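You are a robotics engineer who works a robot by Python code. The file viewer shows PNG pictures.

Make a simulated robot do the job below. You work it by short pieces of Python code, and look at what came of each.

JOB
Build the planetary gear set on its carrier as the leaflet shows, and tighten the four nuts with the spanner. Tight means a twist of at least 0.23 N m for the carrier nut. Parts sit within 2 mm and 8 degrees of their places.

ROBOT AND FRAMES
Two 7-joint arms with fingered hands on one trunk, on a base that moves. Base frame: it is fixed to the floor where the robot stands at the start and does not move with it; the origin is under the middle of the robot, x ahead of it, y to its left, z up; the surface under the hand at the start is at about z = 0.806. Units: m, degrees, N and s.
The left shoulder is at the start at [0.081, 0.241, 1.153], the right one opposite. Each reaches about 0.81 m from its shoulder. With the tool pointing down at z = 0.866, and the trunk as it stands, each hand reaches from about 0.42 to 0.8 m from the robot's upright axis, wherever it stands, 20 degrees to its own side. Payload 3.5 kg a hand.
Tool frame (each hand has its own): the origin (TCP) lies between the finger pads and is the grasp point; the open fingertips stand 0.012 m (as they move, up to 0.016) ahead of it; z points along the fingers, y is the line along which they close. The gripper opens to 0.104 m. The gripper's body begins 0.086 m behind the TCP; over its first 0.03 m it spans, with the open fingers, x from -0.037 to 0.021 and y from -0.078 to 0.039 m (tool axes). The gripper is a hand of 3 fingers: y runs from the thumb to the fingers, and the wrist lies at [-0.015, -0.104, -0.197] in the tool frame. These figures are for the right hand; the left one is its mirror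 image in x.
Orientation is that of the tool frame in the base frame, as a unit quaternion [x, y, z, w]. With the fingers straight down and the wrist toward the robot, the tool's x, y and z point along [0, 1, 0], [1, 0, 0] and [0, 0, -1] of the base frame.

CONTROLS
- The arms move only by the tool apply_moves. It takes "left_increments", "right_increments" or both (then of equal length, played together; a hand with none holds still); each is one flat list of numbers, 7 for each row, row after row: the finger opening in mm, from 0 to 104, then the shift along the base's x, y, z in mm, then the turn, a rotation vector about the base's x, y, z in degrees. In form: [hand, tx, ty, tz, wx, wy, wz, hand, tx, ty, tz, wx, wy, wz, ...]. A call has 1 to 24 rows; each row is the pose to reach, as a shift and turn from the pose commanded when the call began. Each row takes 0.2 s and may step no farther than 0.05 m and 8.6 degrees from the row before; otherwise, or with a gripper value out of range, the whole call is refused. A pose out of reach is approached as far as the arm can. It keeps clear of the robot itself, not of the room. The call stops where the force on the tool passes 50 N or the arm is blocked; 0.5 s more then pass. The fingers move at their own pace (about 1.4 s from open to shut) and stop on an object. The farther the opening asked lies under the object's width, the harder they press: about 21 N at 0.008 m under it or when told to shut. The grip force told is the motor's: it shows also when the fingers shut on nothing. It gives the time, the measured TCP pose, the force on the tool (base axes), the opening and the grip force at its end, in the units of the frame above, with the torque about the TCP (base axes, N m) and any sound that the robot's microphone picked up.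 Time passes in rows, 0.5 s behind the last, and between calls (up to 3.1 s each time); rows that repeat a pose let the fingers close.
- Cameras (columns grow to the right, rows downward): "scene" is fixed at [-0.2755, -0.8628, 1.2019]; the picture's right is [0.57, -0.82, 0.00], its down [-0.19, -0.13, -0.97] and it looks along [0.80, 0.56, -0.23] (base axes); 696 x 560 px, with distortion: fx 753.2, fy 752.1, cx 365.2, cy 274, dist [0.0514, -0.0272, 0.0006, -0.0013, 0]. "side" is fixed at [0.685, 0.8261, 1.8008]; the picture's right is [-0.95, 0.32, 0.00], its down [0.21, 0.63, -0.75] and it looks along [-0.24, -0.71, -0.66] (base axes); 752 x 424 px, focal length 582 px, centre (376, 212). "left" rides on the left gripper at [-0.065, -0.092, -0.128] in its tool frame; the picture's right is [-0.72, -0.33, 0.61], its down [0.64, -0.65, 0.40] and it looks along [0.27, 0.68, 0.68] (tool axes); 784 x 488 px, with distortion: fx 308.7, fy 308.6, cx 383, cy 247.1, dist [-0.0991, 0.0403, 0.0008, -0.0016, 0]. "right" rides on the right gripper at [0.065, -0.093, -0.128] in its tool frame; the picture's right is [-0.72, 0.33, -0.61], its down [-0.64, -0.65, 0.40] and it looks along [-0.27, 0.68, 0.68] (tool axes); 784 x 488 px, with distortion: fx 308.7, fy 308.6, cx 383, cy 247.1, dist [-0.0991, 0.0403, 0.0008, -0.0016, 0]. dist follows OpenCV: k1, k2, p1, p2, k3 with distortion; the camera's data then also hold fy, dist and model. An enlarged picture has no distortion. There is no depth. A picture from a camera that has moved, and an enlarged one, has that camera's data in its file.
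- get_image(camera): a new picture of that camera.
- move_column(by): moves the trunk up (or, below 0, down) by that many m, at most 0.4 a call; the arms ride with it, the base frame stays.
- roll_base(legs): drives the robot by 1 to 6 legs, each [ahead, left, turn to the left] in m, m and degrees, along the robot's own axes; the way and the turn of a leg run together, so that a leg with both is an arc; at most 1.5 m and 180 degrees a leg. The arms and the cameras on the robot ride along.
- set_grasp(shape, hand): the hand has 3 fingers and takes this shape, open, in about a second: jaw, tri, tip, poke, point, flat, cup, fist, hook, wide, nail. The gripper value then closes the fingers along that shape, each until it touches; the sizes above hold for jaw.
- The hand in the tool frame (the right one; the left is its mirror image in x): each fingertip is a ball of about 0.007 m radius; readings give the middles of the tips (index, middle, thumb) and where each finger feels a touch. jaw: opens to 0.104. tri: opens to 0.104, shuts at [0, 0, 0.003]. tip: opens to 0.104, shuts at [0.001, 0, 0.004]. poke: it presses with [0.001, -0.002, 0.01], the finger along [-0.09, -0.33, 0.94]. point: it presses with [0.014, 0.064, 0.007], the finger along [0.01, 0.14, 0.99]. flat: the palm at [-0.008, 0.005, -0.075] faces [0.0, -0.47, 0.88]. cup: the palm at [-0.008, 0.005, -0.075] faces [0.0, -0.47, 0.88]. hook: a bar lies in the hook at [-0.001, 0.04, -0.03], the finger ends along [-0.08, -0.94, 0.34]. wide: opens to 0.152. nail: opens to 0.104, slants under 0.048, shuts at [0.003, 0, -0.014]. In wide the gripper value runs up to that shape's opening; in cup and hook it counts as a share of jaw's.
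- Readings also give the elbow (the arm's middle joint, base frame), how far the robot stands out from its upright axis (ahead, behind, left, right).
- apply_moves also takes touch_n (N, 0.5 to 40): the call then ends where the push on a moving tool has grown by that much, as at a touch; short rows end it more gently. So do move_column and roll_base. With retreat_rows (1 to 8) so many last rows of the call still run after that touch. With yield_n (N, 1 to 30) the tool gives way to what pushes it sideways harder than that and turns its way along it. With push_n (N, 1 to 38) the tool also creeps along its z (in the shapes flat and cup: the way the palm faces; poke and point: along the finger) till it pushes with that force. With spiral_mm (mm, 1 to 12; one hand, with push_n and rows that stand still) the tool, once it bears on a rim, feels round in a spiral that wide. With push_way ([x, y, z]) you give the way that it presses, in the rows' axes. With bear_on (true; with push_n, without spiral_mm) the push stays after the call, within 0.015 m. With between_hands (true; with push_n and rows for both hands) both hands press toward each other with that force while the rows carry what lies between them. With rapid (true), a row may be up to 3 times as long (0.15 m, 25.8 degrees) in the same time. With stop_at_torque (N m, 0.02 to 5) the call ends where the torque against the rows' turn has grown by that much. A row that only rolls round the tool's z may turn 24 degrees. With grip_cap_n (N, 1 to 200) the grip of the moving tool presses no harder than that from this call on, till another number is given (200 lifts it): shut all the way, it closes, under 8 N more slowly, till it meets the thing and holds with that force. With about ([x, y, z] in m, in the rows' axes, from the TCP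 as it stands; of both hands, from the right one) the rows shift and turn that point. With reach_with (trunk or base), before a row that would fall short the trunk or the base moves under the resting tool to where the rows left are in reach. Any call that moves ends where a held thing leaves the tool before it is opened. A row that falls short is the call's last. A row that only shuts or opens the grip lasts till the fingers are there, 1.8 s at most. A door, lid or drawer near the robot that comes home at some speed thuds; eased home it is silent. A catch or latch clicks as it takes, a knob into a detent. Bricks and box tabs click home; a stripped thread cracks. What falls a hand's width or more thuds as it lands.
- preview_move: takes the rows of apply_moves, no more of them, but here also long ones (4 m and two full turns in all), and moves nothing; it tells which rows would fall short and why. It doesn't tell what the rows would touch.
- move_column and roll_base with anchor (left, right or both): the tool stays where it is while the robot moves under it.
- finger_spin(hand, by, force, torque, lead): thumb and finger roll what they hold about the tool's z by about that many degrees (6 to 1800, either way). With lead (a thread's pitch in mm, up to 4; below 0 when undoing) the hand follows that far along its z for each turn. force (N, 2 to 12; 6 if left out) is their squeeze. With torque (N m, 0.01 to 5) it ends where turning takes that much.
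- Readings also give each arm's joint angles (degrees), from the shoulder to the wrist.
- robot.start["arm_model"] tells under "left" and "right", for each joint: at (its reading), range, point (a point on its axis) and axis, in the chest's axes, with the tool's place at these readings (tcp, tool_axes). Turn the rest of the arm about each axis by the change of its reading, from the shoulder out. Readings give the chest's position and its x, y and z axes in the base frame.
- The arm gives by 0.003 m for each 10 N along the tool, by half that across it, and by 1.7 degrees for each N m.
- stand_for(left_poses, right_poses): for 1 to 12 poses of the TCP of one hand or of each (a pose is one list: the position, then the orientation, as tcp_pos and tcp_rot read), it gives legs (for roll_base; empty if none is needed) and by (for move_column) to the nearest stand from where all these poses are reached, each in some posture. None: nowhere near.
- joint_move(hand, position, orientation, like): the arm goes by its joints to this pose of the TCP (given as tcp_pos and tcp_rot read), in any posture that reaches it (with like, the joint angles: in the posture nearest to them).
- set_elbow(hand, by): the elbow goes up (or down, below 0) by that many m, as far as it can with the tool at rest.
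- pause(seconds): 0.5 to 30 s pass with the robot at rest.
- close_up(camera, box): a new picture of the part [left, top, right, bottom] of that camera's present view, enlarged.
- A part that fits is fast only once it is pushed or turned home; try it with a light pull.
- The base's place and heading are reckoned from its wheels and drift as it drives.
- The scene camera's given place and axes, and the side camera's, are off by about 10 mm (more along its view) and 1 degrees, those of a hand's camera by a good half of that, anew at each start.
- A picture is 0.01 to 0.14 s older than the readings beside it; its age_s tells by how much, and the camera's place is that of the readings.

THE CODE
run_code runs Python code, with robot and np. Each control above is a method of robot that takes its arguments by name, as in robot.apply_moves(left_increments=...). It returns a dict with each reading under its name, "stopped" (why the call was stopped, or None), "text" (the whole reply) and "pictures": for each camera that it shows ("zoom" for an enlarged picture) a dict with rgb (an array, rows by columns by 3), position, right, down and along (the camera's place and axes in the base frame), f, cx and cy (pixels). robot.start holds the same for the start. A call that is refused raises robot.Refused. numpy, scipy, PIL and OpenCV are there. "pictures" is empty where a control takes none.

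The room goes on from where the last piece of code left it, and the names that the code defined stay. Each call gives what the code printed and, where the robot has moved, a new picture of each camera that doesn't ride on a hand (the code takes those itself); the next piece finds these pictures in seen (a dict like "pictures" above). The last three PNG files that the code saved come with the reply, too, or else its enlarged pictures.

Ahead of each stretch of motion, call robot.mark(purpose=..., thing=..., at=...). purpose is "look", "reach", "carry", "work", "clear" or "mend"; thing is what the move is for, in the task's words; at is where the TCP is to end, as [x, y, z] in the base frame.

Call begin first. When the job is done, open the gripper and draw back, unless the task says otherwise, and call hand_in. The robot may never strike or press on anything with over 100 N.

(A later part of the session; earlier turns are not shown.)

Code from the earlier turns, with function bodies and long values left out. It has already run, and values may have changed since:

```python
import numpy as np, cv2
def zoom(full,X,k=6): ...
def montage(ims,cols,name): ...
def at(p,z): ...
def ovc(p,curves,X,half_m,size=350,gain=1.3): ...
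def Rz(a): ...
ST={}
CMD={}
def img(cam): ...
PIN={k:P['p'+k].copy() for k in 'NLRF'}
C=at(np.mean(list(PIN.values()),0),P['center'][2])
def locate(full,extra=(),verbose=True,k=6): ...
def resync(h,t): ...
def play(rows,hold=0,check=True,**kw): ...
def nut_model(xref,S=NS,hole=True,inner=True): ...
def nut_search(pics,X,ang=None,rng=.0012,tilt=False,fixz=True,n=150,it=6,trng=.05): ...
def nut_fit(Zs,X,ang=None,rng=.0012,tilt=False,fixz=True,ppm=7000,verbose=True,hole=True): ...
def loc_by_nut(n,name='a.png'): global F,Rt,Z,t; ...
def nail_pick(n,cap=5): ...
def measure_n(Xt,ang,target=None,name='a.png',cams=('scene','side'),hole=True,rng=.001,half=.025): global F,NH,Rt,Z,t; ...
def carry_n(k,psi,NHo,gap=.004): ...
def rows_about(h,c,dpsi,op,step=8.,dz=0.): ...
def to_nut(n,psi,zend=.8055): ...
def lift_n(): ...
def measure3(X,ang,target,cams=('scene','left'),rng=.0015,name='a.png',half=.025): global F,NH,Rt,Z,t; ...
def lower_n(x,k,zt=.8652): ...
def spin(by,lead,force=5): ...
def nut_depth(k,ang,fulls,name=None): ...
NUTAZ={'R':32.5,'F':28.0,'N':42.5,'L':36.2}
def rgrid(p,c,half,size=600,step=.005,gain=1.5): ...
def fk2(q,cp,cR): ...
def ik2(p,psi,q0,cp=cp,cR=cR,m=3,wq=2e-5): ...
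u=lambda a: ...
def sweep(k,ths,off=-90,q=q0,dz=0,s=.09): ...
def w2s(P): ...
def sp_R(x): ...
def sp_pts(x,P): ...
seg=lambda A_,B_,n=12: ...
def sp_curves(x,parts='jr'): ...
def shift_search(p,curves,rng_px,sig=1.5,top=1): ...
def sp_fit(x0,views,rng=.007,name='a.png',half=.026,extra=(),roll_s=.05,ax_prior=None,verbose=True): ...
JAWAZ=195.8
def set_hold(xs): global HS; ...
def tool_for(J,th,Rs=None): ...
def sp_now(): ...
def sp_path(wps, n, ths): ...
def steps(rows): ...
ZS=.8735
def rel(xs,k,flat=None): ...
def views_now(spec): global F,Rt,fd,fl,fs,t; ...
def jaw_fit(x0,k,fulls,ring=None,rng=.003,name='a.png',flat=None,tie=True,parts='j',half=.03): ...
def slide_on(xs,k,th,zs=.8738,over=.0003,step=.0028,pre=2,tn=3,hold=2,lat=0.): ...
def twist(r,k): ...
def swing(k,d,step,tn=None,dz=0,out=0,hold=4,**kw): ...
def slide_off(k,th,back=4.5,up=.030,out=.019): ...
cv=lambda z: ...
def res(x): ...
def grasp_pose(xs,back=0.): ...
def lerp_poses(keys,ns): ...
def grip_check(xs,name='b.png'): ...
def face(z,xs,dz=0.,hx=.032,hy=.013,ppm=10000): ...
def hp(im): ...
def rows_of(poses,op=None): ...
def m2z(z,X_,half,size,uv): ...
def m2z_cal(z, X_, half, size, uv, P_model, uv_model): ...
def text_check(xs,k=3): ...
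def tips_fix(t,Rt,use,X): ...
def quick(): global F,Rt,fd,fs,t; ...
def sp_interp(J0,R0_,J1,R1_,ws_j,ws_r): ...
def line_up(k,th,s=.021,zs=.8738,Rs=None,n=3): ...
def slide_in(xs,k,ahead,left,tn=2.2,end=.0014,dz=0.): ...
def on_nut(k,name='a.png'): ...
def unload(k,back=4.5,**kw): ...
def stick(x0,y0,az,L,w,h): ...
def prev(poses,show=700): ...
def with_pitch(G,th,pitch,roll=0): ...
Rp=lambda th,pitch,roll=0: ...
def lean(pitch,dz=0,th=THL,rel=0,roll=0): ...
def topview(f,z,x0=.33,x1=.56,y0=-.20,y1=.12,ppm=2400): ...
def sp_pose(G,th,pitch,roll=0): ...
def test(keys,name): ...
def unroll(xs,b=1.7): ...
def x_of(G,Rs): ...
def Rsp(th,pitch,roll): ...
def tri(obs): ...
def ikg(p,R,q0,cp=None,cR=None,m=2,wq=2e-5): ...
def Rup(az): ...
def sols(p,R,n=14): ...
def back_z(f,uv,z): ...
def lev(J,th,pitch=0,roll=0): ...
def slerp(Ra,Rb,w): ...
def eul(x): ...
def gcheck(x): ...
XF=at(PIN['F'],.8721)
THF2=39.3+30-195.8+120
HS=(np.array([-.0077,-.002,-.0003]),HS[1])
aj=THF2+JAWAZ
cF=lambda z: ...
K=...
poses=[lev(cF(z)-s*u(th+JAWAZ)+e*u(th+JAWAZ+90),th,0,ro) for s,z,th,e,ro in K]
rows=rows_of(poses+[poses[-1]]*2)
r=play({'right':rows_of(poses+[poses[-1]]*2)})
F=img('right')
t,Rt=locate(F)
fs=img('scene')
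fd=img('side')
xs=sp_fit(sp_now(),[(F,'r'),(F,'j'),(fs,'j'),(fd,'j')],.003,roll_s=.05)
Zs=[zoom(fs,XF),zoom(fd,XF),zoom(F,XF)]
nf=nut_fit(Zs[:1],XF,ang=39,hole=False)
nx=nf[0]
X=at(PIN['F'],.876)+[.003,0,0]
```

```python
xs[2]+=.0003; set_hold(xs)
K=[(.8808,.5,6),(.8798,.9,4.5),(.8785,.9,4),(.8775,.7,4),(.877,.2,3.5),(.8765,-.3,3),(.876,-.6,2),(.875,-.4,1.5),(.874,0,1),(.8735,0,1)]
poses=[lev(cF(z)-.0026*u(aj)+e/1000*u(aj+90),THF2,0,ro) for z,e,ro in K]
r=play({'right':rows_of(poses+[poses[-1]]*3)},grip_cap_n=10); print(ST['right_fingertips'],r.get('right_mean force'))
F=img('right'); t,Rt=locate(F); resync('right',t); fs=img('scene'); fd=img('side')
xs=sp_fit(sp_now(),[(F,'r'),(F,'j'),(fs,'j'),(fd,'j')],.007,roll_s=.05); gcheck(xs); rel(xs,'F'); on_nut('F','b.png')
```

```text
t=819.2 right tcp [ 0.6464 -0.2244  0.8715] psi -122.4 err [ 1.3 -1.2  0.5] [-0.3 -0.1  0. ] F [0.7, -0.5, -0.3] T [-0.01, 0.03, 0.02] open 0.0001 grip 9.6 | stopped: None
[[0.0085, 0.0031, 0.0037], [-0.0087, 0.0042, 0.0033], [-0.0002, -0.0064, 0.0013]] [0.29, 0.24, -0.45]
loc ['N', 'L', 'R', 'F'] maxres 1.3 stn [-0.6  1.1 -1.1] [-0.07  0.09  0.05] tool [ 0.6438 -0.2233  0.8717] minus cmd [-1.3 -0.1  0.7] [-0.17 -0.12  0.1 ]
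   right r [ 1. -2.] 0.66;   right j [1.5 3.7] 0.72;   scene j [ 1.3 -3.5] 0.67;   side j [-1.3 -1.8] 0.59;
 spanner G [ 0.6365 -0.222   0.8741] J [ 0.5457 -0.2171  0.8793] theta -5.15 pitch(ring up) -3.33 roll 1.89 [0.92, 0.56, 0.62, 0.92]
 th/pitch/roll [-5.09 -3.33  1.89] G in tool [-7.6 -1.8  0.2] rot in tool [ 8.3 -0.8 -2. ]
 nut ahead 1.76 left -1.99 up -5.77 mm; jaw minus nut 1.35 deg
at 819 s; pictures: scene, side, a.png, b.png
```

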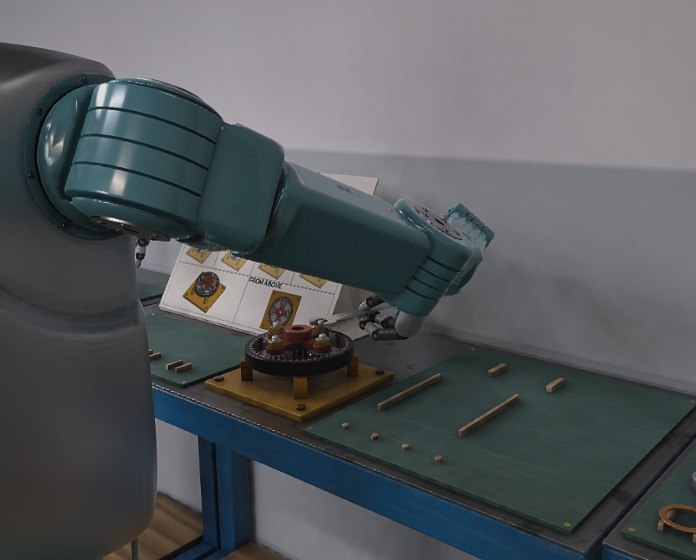

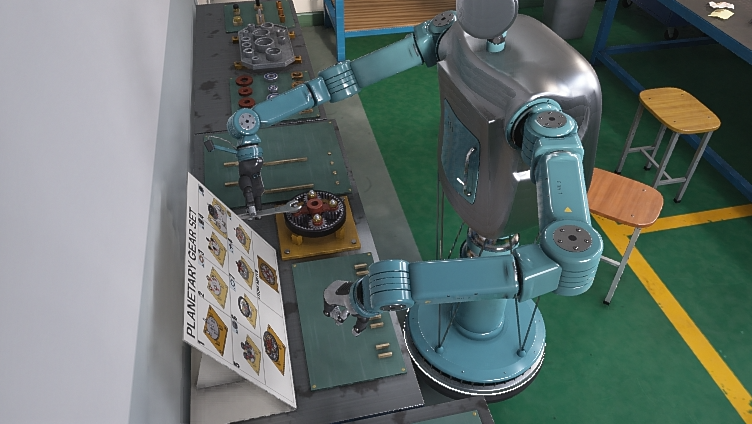

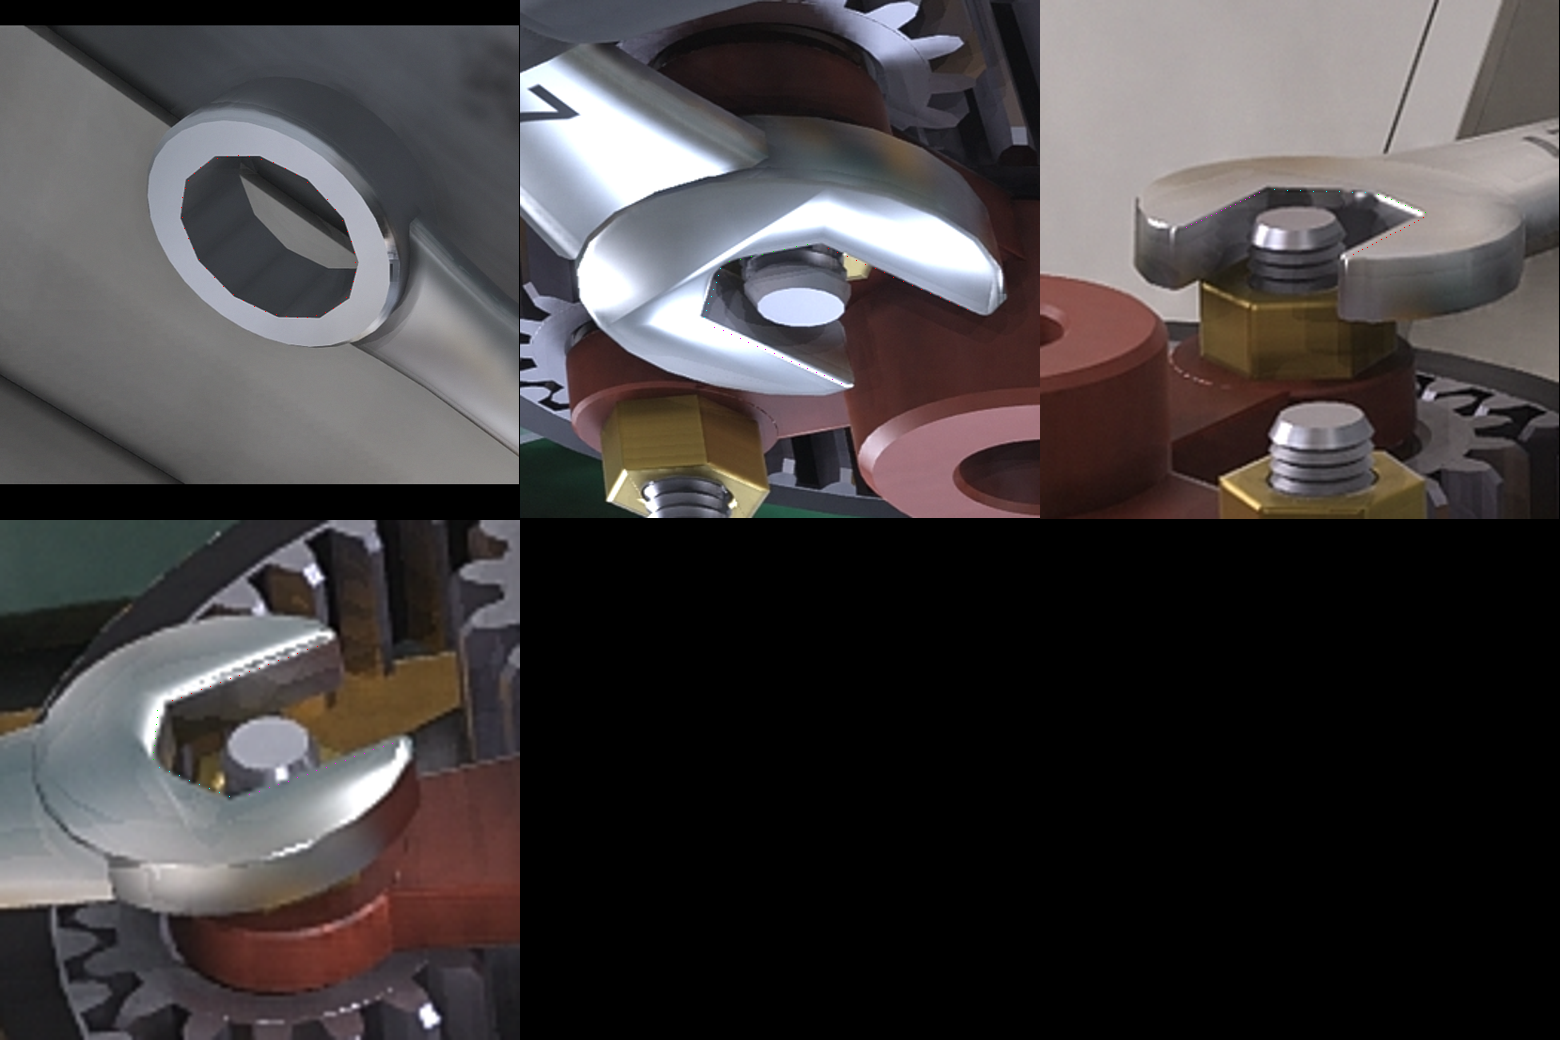

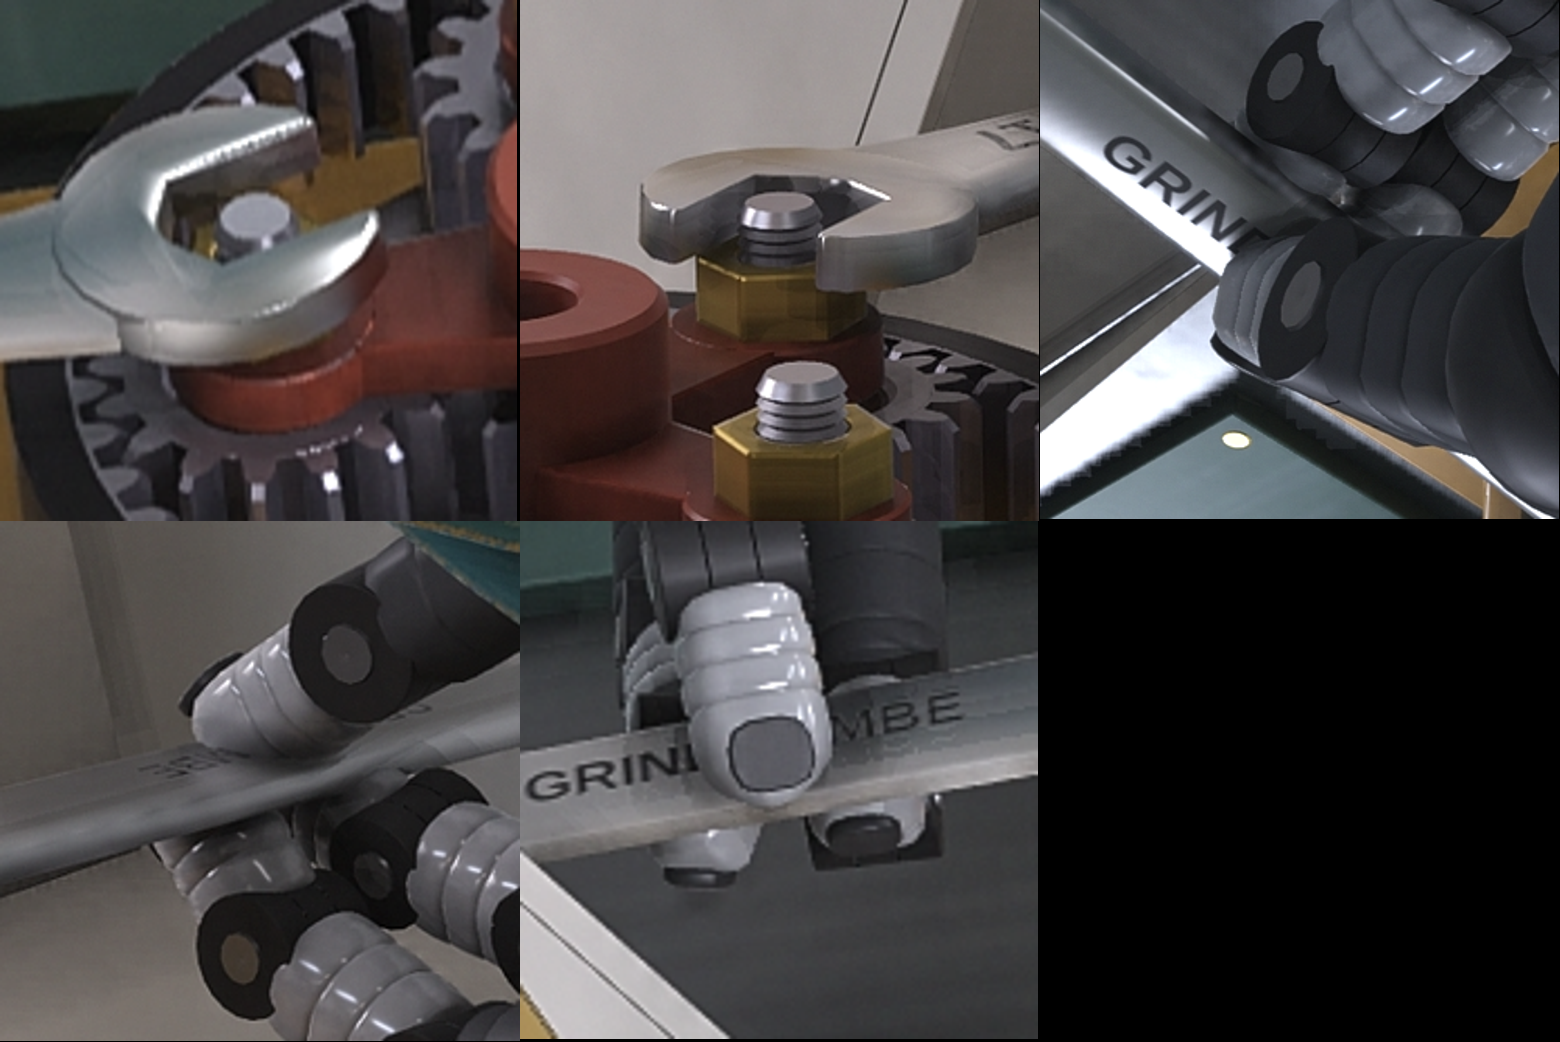

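```python
set_hold(xs)
K=[(.8803,1.9,-5.3,2.3),(.8813,1.6,-5.7,2.8),(.8816,1.2,-6.1,3.2),(.8816,.8,-6.4,3.2),(.8816,.4,-6.6,3.2),(.8816,0,-6.6,3.0),(.8814,-.4,-6.6,2.6),(.881,-.8,-6.6,2.2),(.8805,-.9,-6.6,1.8)]
poses=[lev(cF(z)-.0024*u(aj)+e/1000*u(aj+90),th,-3.33,ro) for z,e,th,ro in K]
r=play({'right':rows_of(poses+[poses[-1]]*3)}); print(ST['right_fingertips'],r.get('right_mean force'))
F=img('right'); t,Rt=locate(F); resync('right',t); fs=img('scene'); fd=img('side')
xs=sp_fit(sp_now(),[(F,'r'),(F,'j'),(fs,'j'),(fd,'j')],.007,roll_s=.05); gcheck(xs); rel(xs,'F')
```

```text
t=821.9 right tcp [ 0.6469 -0.2241  0.8719] psi -123.5 err [ 3.2 -1.1 -1. ] [-0.6  0.1  0.1] F [0.3, 0.2, -1.2] T [0.0, -0.01, 0.04] open 0.0001 grip 10.0 | stopped: None
[[0.0088, 0.0022, 0.0046], [-0.0087, 0.0042, 0.0033], [-0.0002, -0.0064, 0.0013]] [-0.15, 0.03, -1.55]
loc ['N', 'L', 'R', 'F'] maxres 1.3 stn [-1.5  1.9 -0.7] [-0.03  0.1   0.13] tool [ 0.6444 -0.2229  0.8721] minus cmd [ 0.7  0.  -0.8] [-0.58  0.05  0.14]
   right r [-2.3  3.2] 0.64;   right j [-0.2 -6. ] 0.54;   scene j [-0.7  4.7] 0.58;   side j [0.5 1.7] 0.63;
 spanner G [ 0.6369 -0.2219  0.8743] J [ 0.5461 -0.215   0.8737] theta -6.37 pitch(ring up) 0.31 roll 1.04 [0.98, 0.75, 0.71, 0.85]
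 th/pitch/roll [-6.37  0.31  1.04] G in tool [-7.8 -1.4 -0.2] rot in tool [ 8.  -0.5 -5.8]
 nut ahead 2.51 left 0.07 up -0.23 mm; jaw minus nut 0.13 deg
at 822 s; pictures: scene, side, a.png
```

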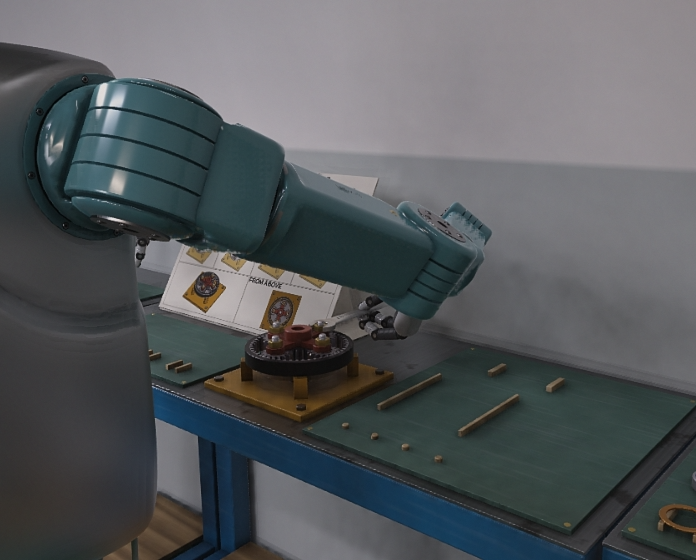

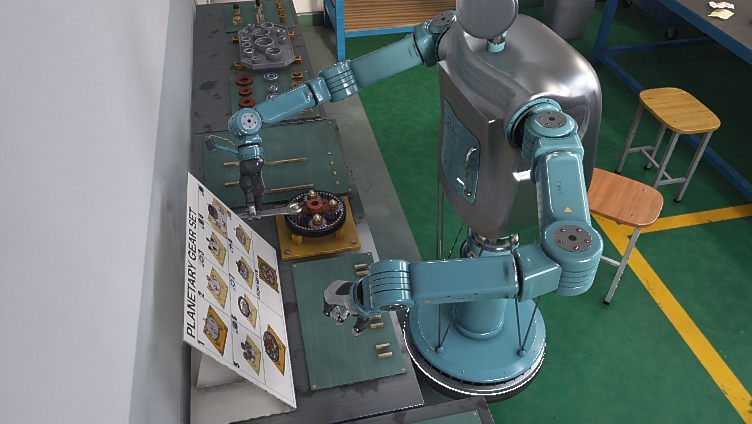

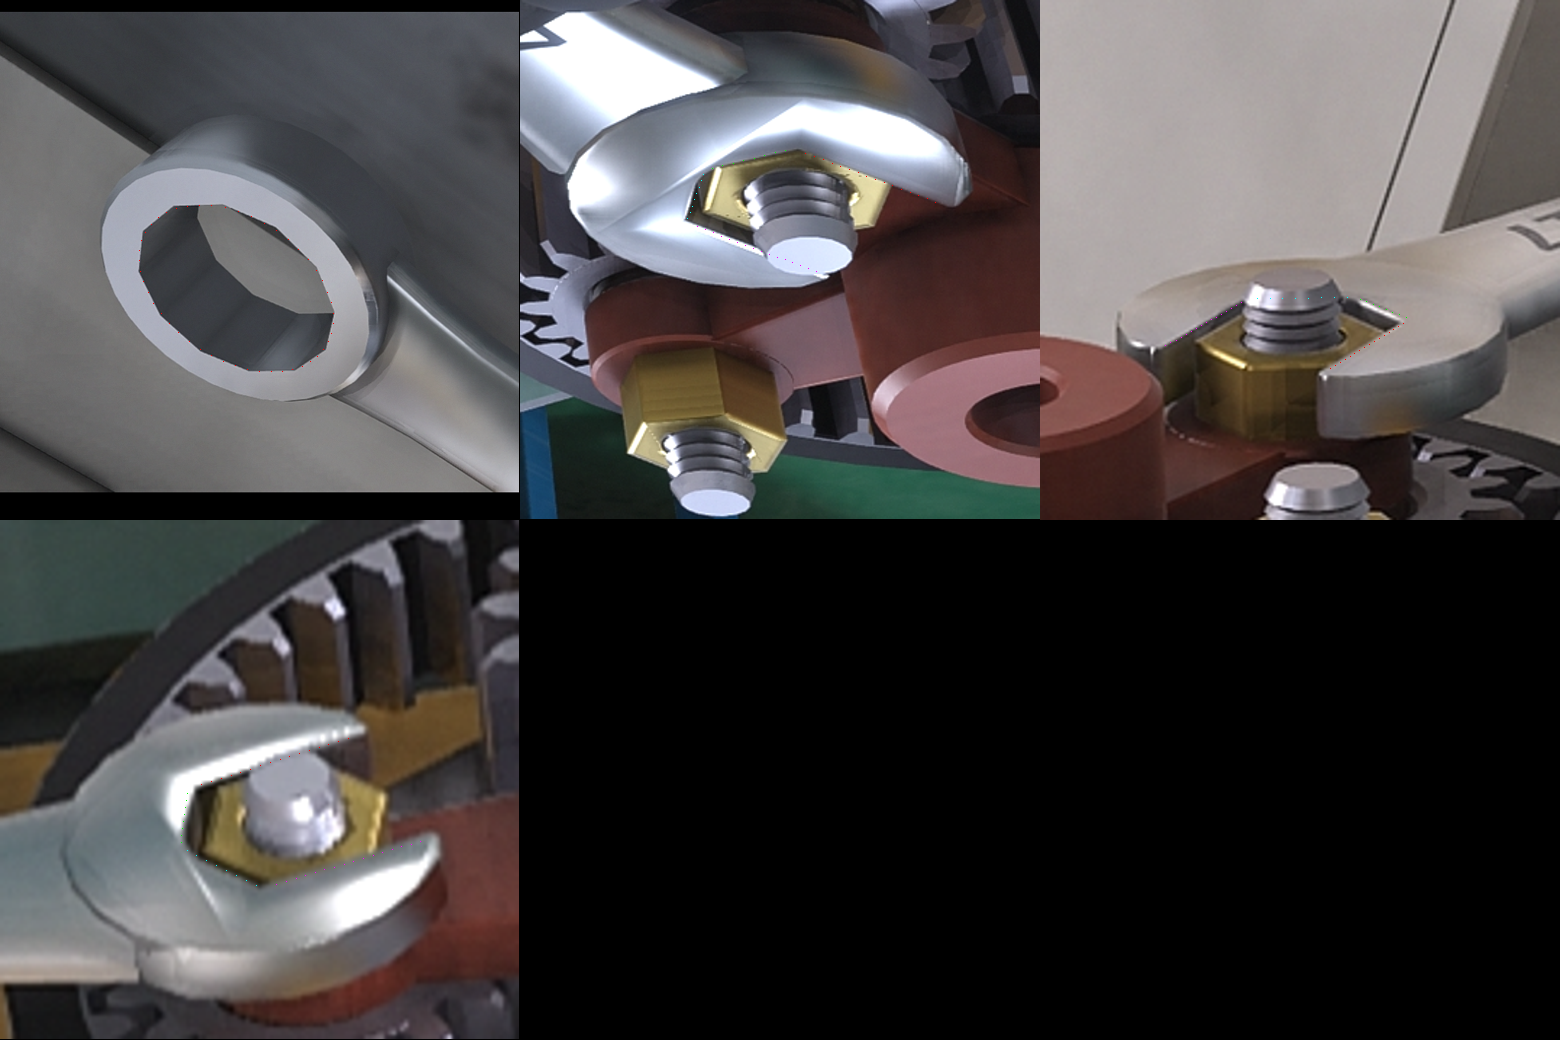

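```python
set_hold(xs); F0=np.array([.03,-.02,-1.55])
p0,R0=CMD['right']; c=at(PIN['F'],p0[2])
pv=prev([(c+Rz(-d)@(p0-c),Rz(-d)@R0) for d in np.arange(4,81,4)],330)
r=swing('F',46,3.3,tn=6,dz=-.0004,out=-.0003,hold=4); print(ST['right_fingertips'],r.get('right_touch'),r.get('right_mean force'),ST['right_joint angles'],ST['right_elbow'])
F=img('right'); t,Rt=locate(F); fs=img('scene'); fd=img('side')
xs=sp_fit(sp_now(),[(F,'r'),(F,'j'),(fd,'j'),(fd,'r')],.005,roll_s=.05); gcheck(xs); rel(xs,'F'); on_nut('F','b.png')
```

```text
right hand would fall short: row 17, 18, 19, 20 (row 17: the arm would meet the robot's body; short by 0.004 m and 2.0 degrees; another posture of the arm reaches the last pose; with reach_with the robot looks for a place from which the rows are in reach)
right fingertips at the last pose, as now bent (base frame): [[0.559, -0.3
t=826.2 right tcp [ 0.6091 -0.2925  0.8709] psi -169.5 err [ 1.   0.4 -0.8] [-0.3  0.2  0.2] F [0.2, 1.5, -0.7] T [-0.03, 0.0, 0.0] open 0.0001 grip 9.7 | stopped: None
 lever 100.8 az 309.8 | radial -0.71 tangential 1.36 up 0.09 | twist 0.137 + 0.00 (mean) 
[[0.0088, 0.0022, 0.0046], [-0.0087, 0.0042, 0.0033], [-0.0002, -0.0064, 0.0013]] [[0.0091, 0.0, 0.0023], [-0.0089, 0.0017, 0.0026], [-0.0001, -0.0038, 0.0028]] [0.62, 1.4, -1.46] [34.7, 13.5, -18.9, 101.5, 35.1, -79.1, 172.0] [0.2312, -0.4893, 0.9009]
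loc ['dL_fr', 'dR_fl', 'L', 'F'] maxres 0.6 stn [-1.2  0.  -1.5] [ 0.02 -0.03  0.08] tool [ 0.6083 -0.292   0.8716] minus cmd [ 0.2  1.  -0.1] [-0.26  0.12  0.28]
   right r [-0.2  1.8] 0.73;   right j [0.  0.2] 0.61;   side j [ 0.2 -0.2] 0.66;   side r [-1.2  1.5] 0.72;
 spanner G [ 0.6049 -0.2853  0.8732] J [ 0.5452 -0.2165  0.8737] theta -51.07 pitch(ring up) -0.30 roll -0.08 [0.61, 0.71, 0.77, 0.9]
 th/pitch/roll [-51.07  -0.3   -0.08] G in tool [-7.5 -1.1  1.1] rot in tool [ 6.5 -1.7 -5.2]
 nut ahead 1.87 left 0.08 up -0.18 mm; jaw minus nut 15.43 deg
at 826 s; pictures: scene, side, a.png, b.png
```

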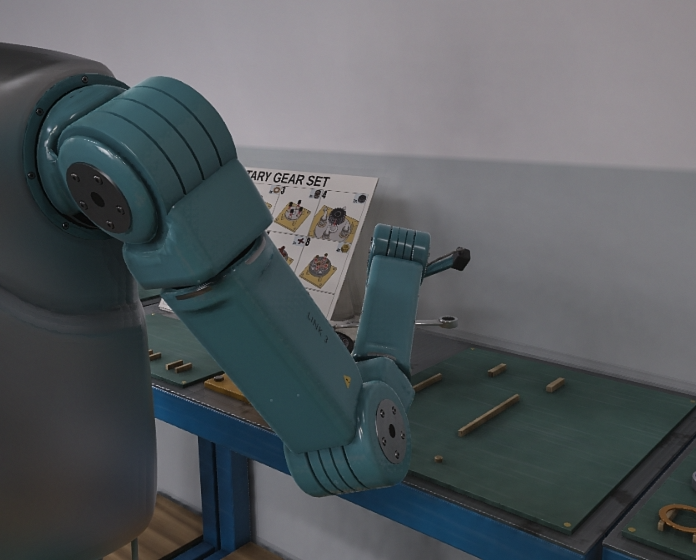

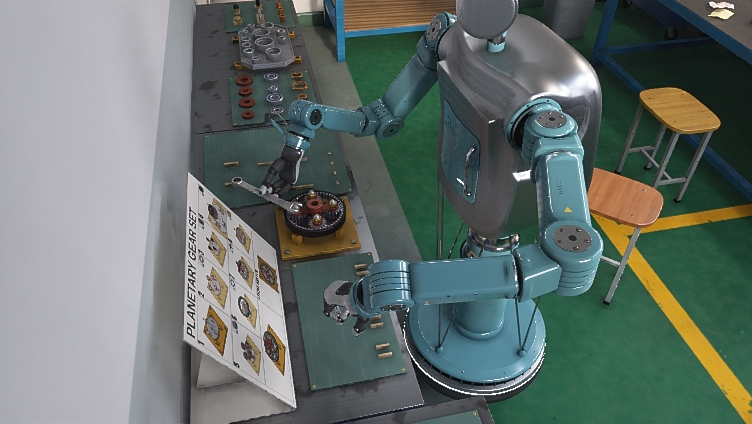

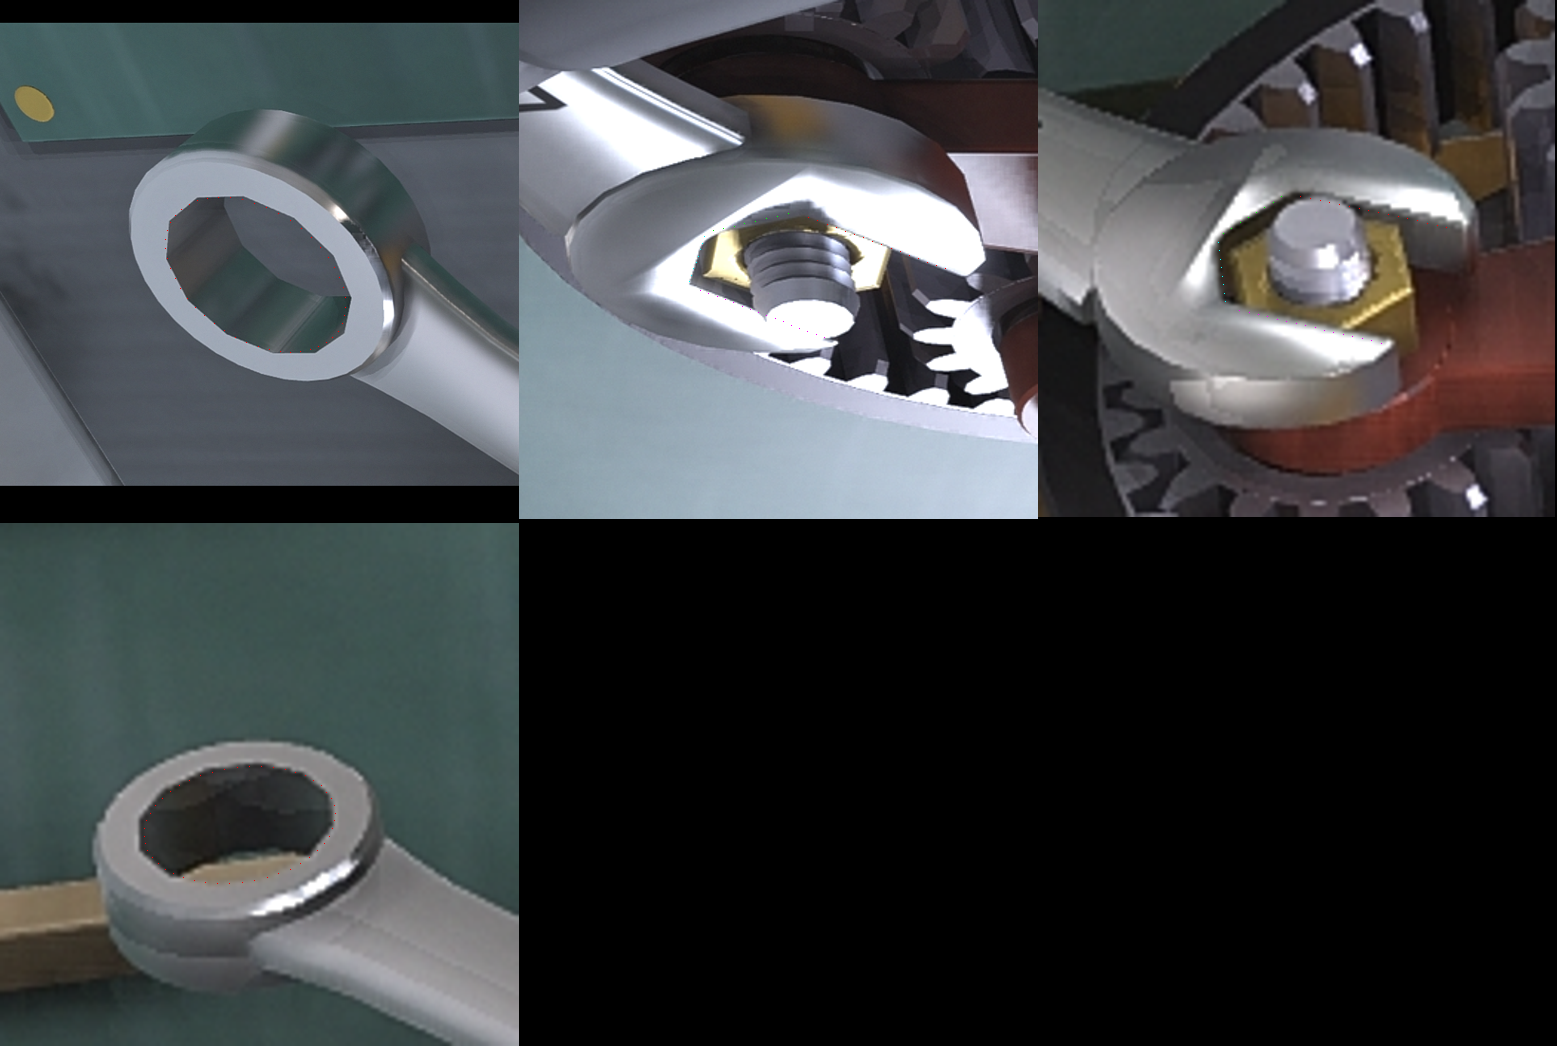

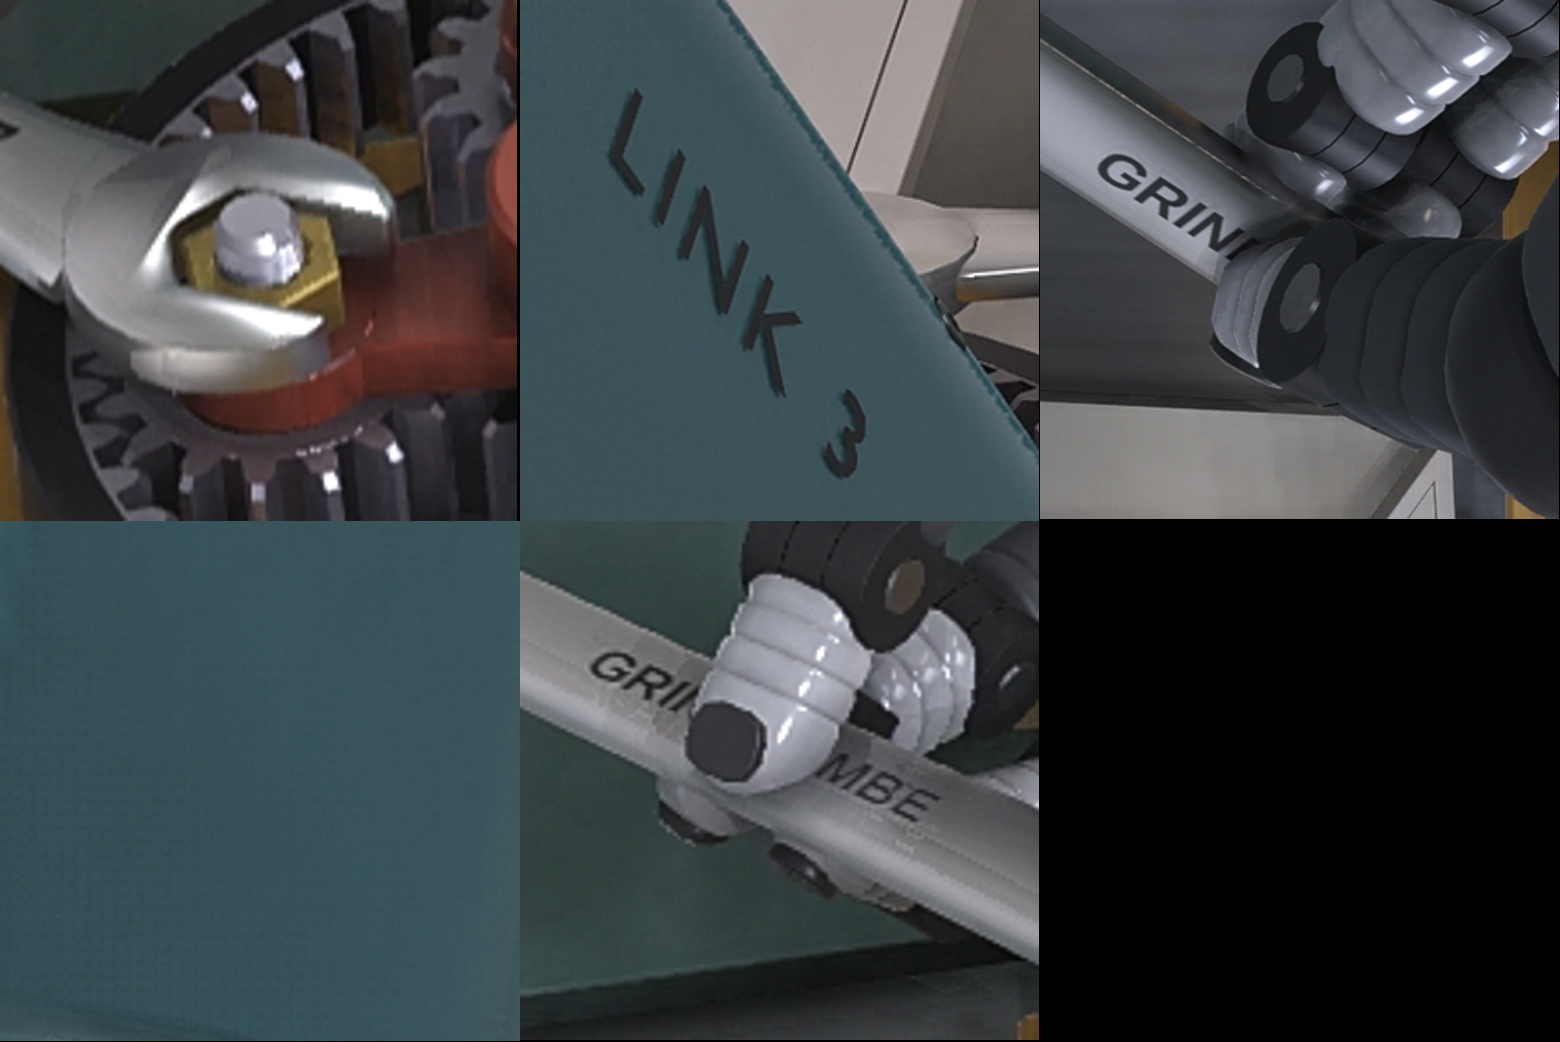

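```python
resync('right',t)
p0,R0=CMD['right']; c=at(PIN['F'],p0[2])
pv=prev([(c+Rz(-d)@(p0-c),Rz(-d)@R0) for d in np.arange(2,27,2)],200)
r=swing('F',18,3.0,tn=6,dz=0,out=-.0003,hold=4); print(ST['right_fingertips'],r.get('right_touch'),r.get('right_mean force'),ST['right_joint angles'],ST['right_elbow'])
F=img('right'); t,Rt=locate(F); fs=img('scene'); fd=img('side'); set_hold(xs) if False else None
xs=sp_fit(sp_now(),[(F,'r'),(F,'j'),(fd,'j'),(fd,'r')],.005,roll_s=.05); gcheck(xs); rel(xs,'F'); on_nut('F','b.png')
```

```text
right hand would fall short: row 11, 12, 13 (row 11: the arm would meet the robot's body; short by 0.004 m and 2.0 degrees; another posture of the arm reaches the last pose; with reach_with the robot 
t=828.4 right tcp [ 0.5838 -0.3089  0.8721] psi 173.4 err [ 2.4 -1.   0.5] [-0.4  0.4  0.1] F [2.0, 2.8, -2.3] T [0.01, 0.01, -0.02] open 0.0001 grip 10.0 | stopped: None
 lever 99.9 az 292.2 | radial -1.56 tangential 2.23 up 0.39 | twist 0.222 + -0.02 (mean) 
[[0.0088, 0.0022, 0.0046], [-0.0087, 0.0042, 0.0033], [-0.0002, -0.0064, 0.0013]] [[0.0088, 0.0001, 0.0023], [-0.0086, 0.002, 0.0029], [0.0, -0.0038, 0.0025]] [1.5, 2.27, -1.16] [22.9, -7.2, -7.6, 112.8, 6.1, -85.9, 172.8] [0.1758, -0.3878, 0.8686]
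loc ['dR_fl', 'L', 'R', 'F'] maxres 0.5 stn [-2.9 -0.4 -2.2] [0.14 0.11 0.04] tool [ 0.5822 -0.3081  0.8708] minus cmd [ 0.8 -0.2 -0.8] [-0.26  0.3   0.07]
   right r [-0.7  1.2] 0.69;   right j [0.3 0.2] 0.56;   side j [ 0.2 -0.7] 0.68;   side r [-1.8  1.3] 0.75;
 spanner G [ 0.5809 -0.3003  0.8729] J [ 0.5448 -0.2167  0.8739] theta -68.71 pitch(ring up) -0.66 roll 0.75 [0.92, 0.71, 0.71, 0.73]
 th/pitch/roll [-68.7   -0.66   0.75] G in tool [-7.9 -1.5  1. ] rot in tool [ 7.4 -2.4 -4.9]
 nut ahead 1.70 left 0.22 up -0.36 mm; jaw minus nut -2.21 deg
at 828 s; pictures: scene, side, a.png, b.png
```

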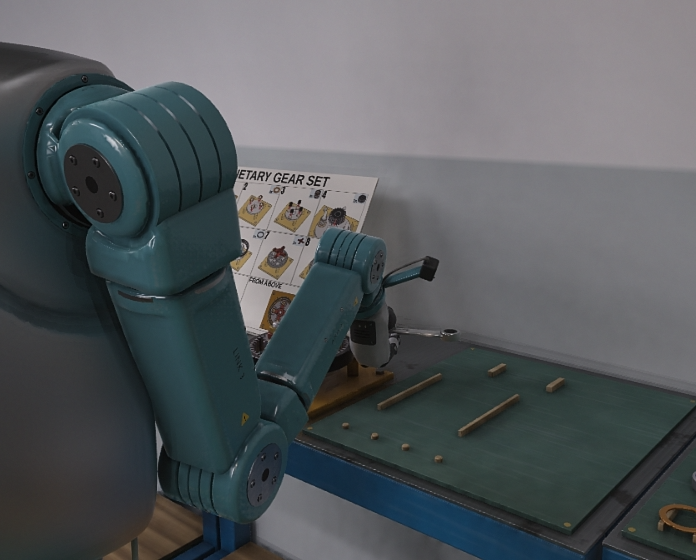

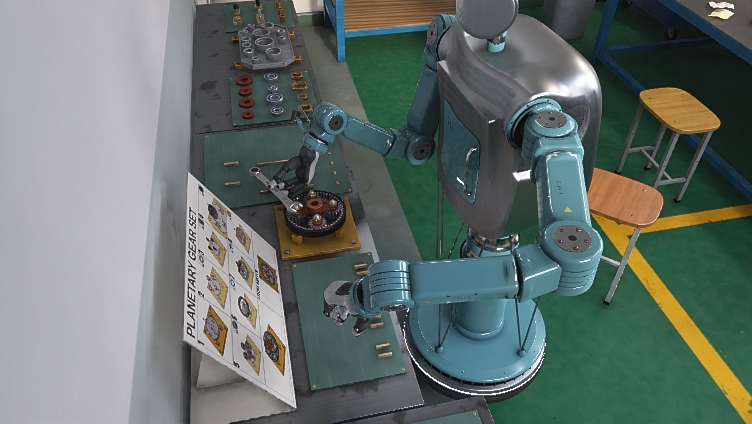

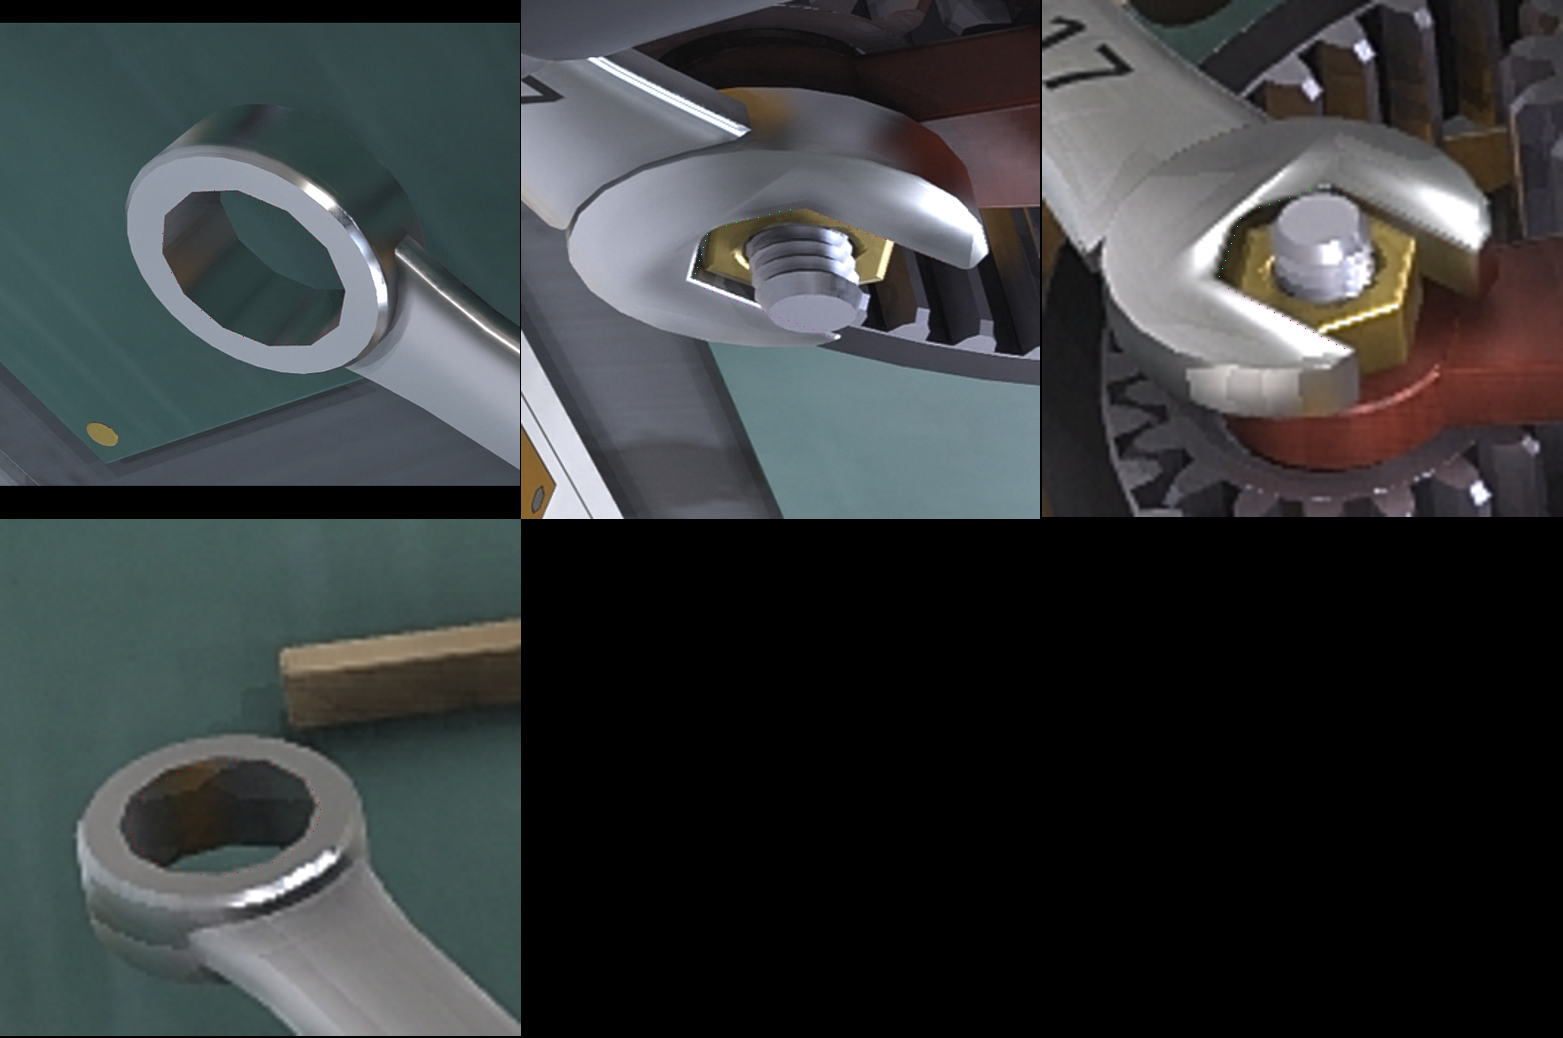

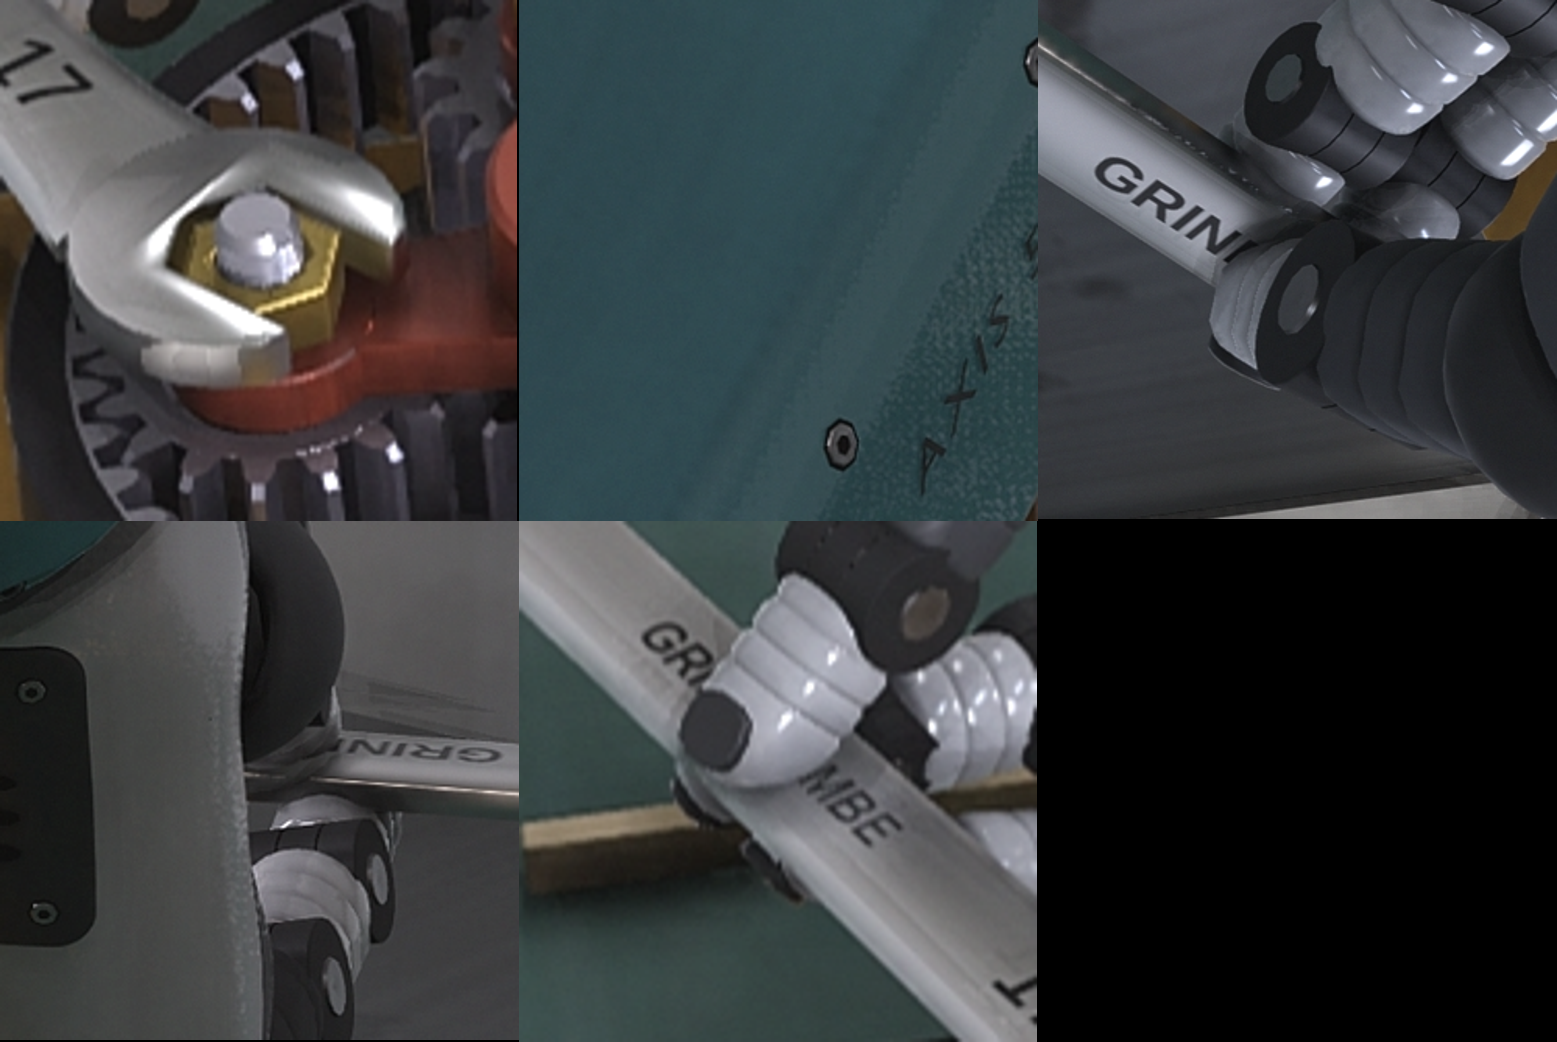

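```python
resync('right',t)
for k,a0 in (('N',44),('L',None),('R',None)):
    Xk=at(PIN[k],.8721); print(k,end=' '); 
    try: nf=nut_fit([zoom(fd,Xk)],Xk,ang=a0,hole=False)
    except Exception as e: print(e)
Xk=at(PIN['N'],.8721); z=zoom(fd,Xk); nx=nut_fit([z],Xk,ang=44,hole=False)[0]
montage([ovc(z,nut_model(nx,hole=False)(nx,z),Xk,.018,size=600),ovc(zoom(fd,at(C,.87),5),[],at(C,.87),.085,size=600)],2,'a.png')
```

```text
N  nut [ 0.4539 -0.2075  0.8721] flat az 46.0  [0.92]
L  nut [ 0.5028 -0.1666  0.8721] flat az 34.8  [0.82]
R  nut [ 0.4949 -0.2565  0.8721] flat az 31.1  [0.89]
 nut [ 0.4539 -0.2075  0.8721] flat az 46.0  [0.92]
at 828 s; pictures: a.png
```

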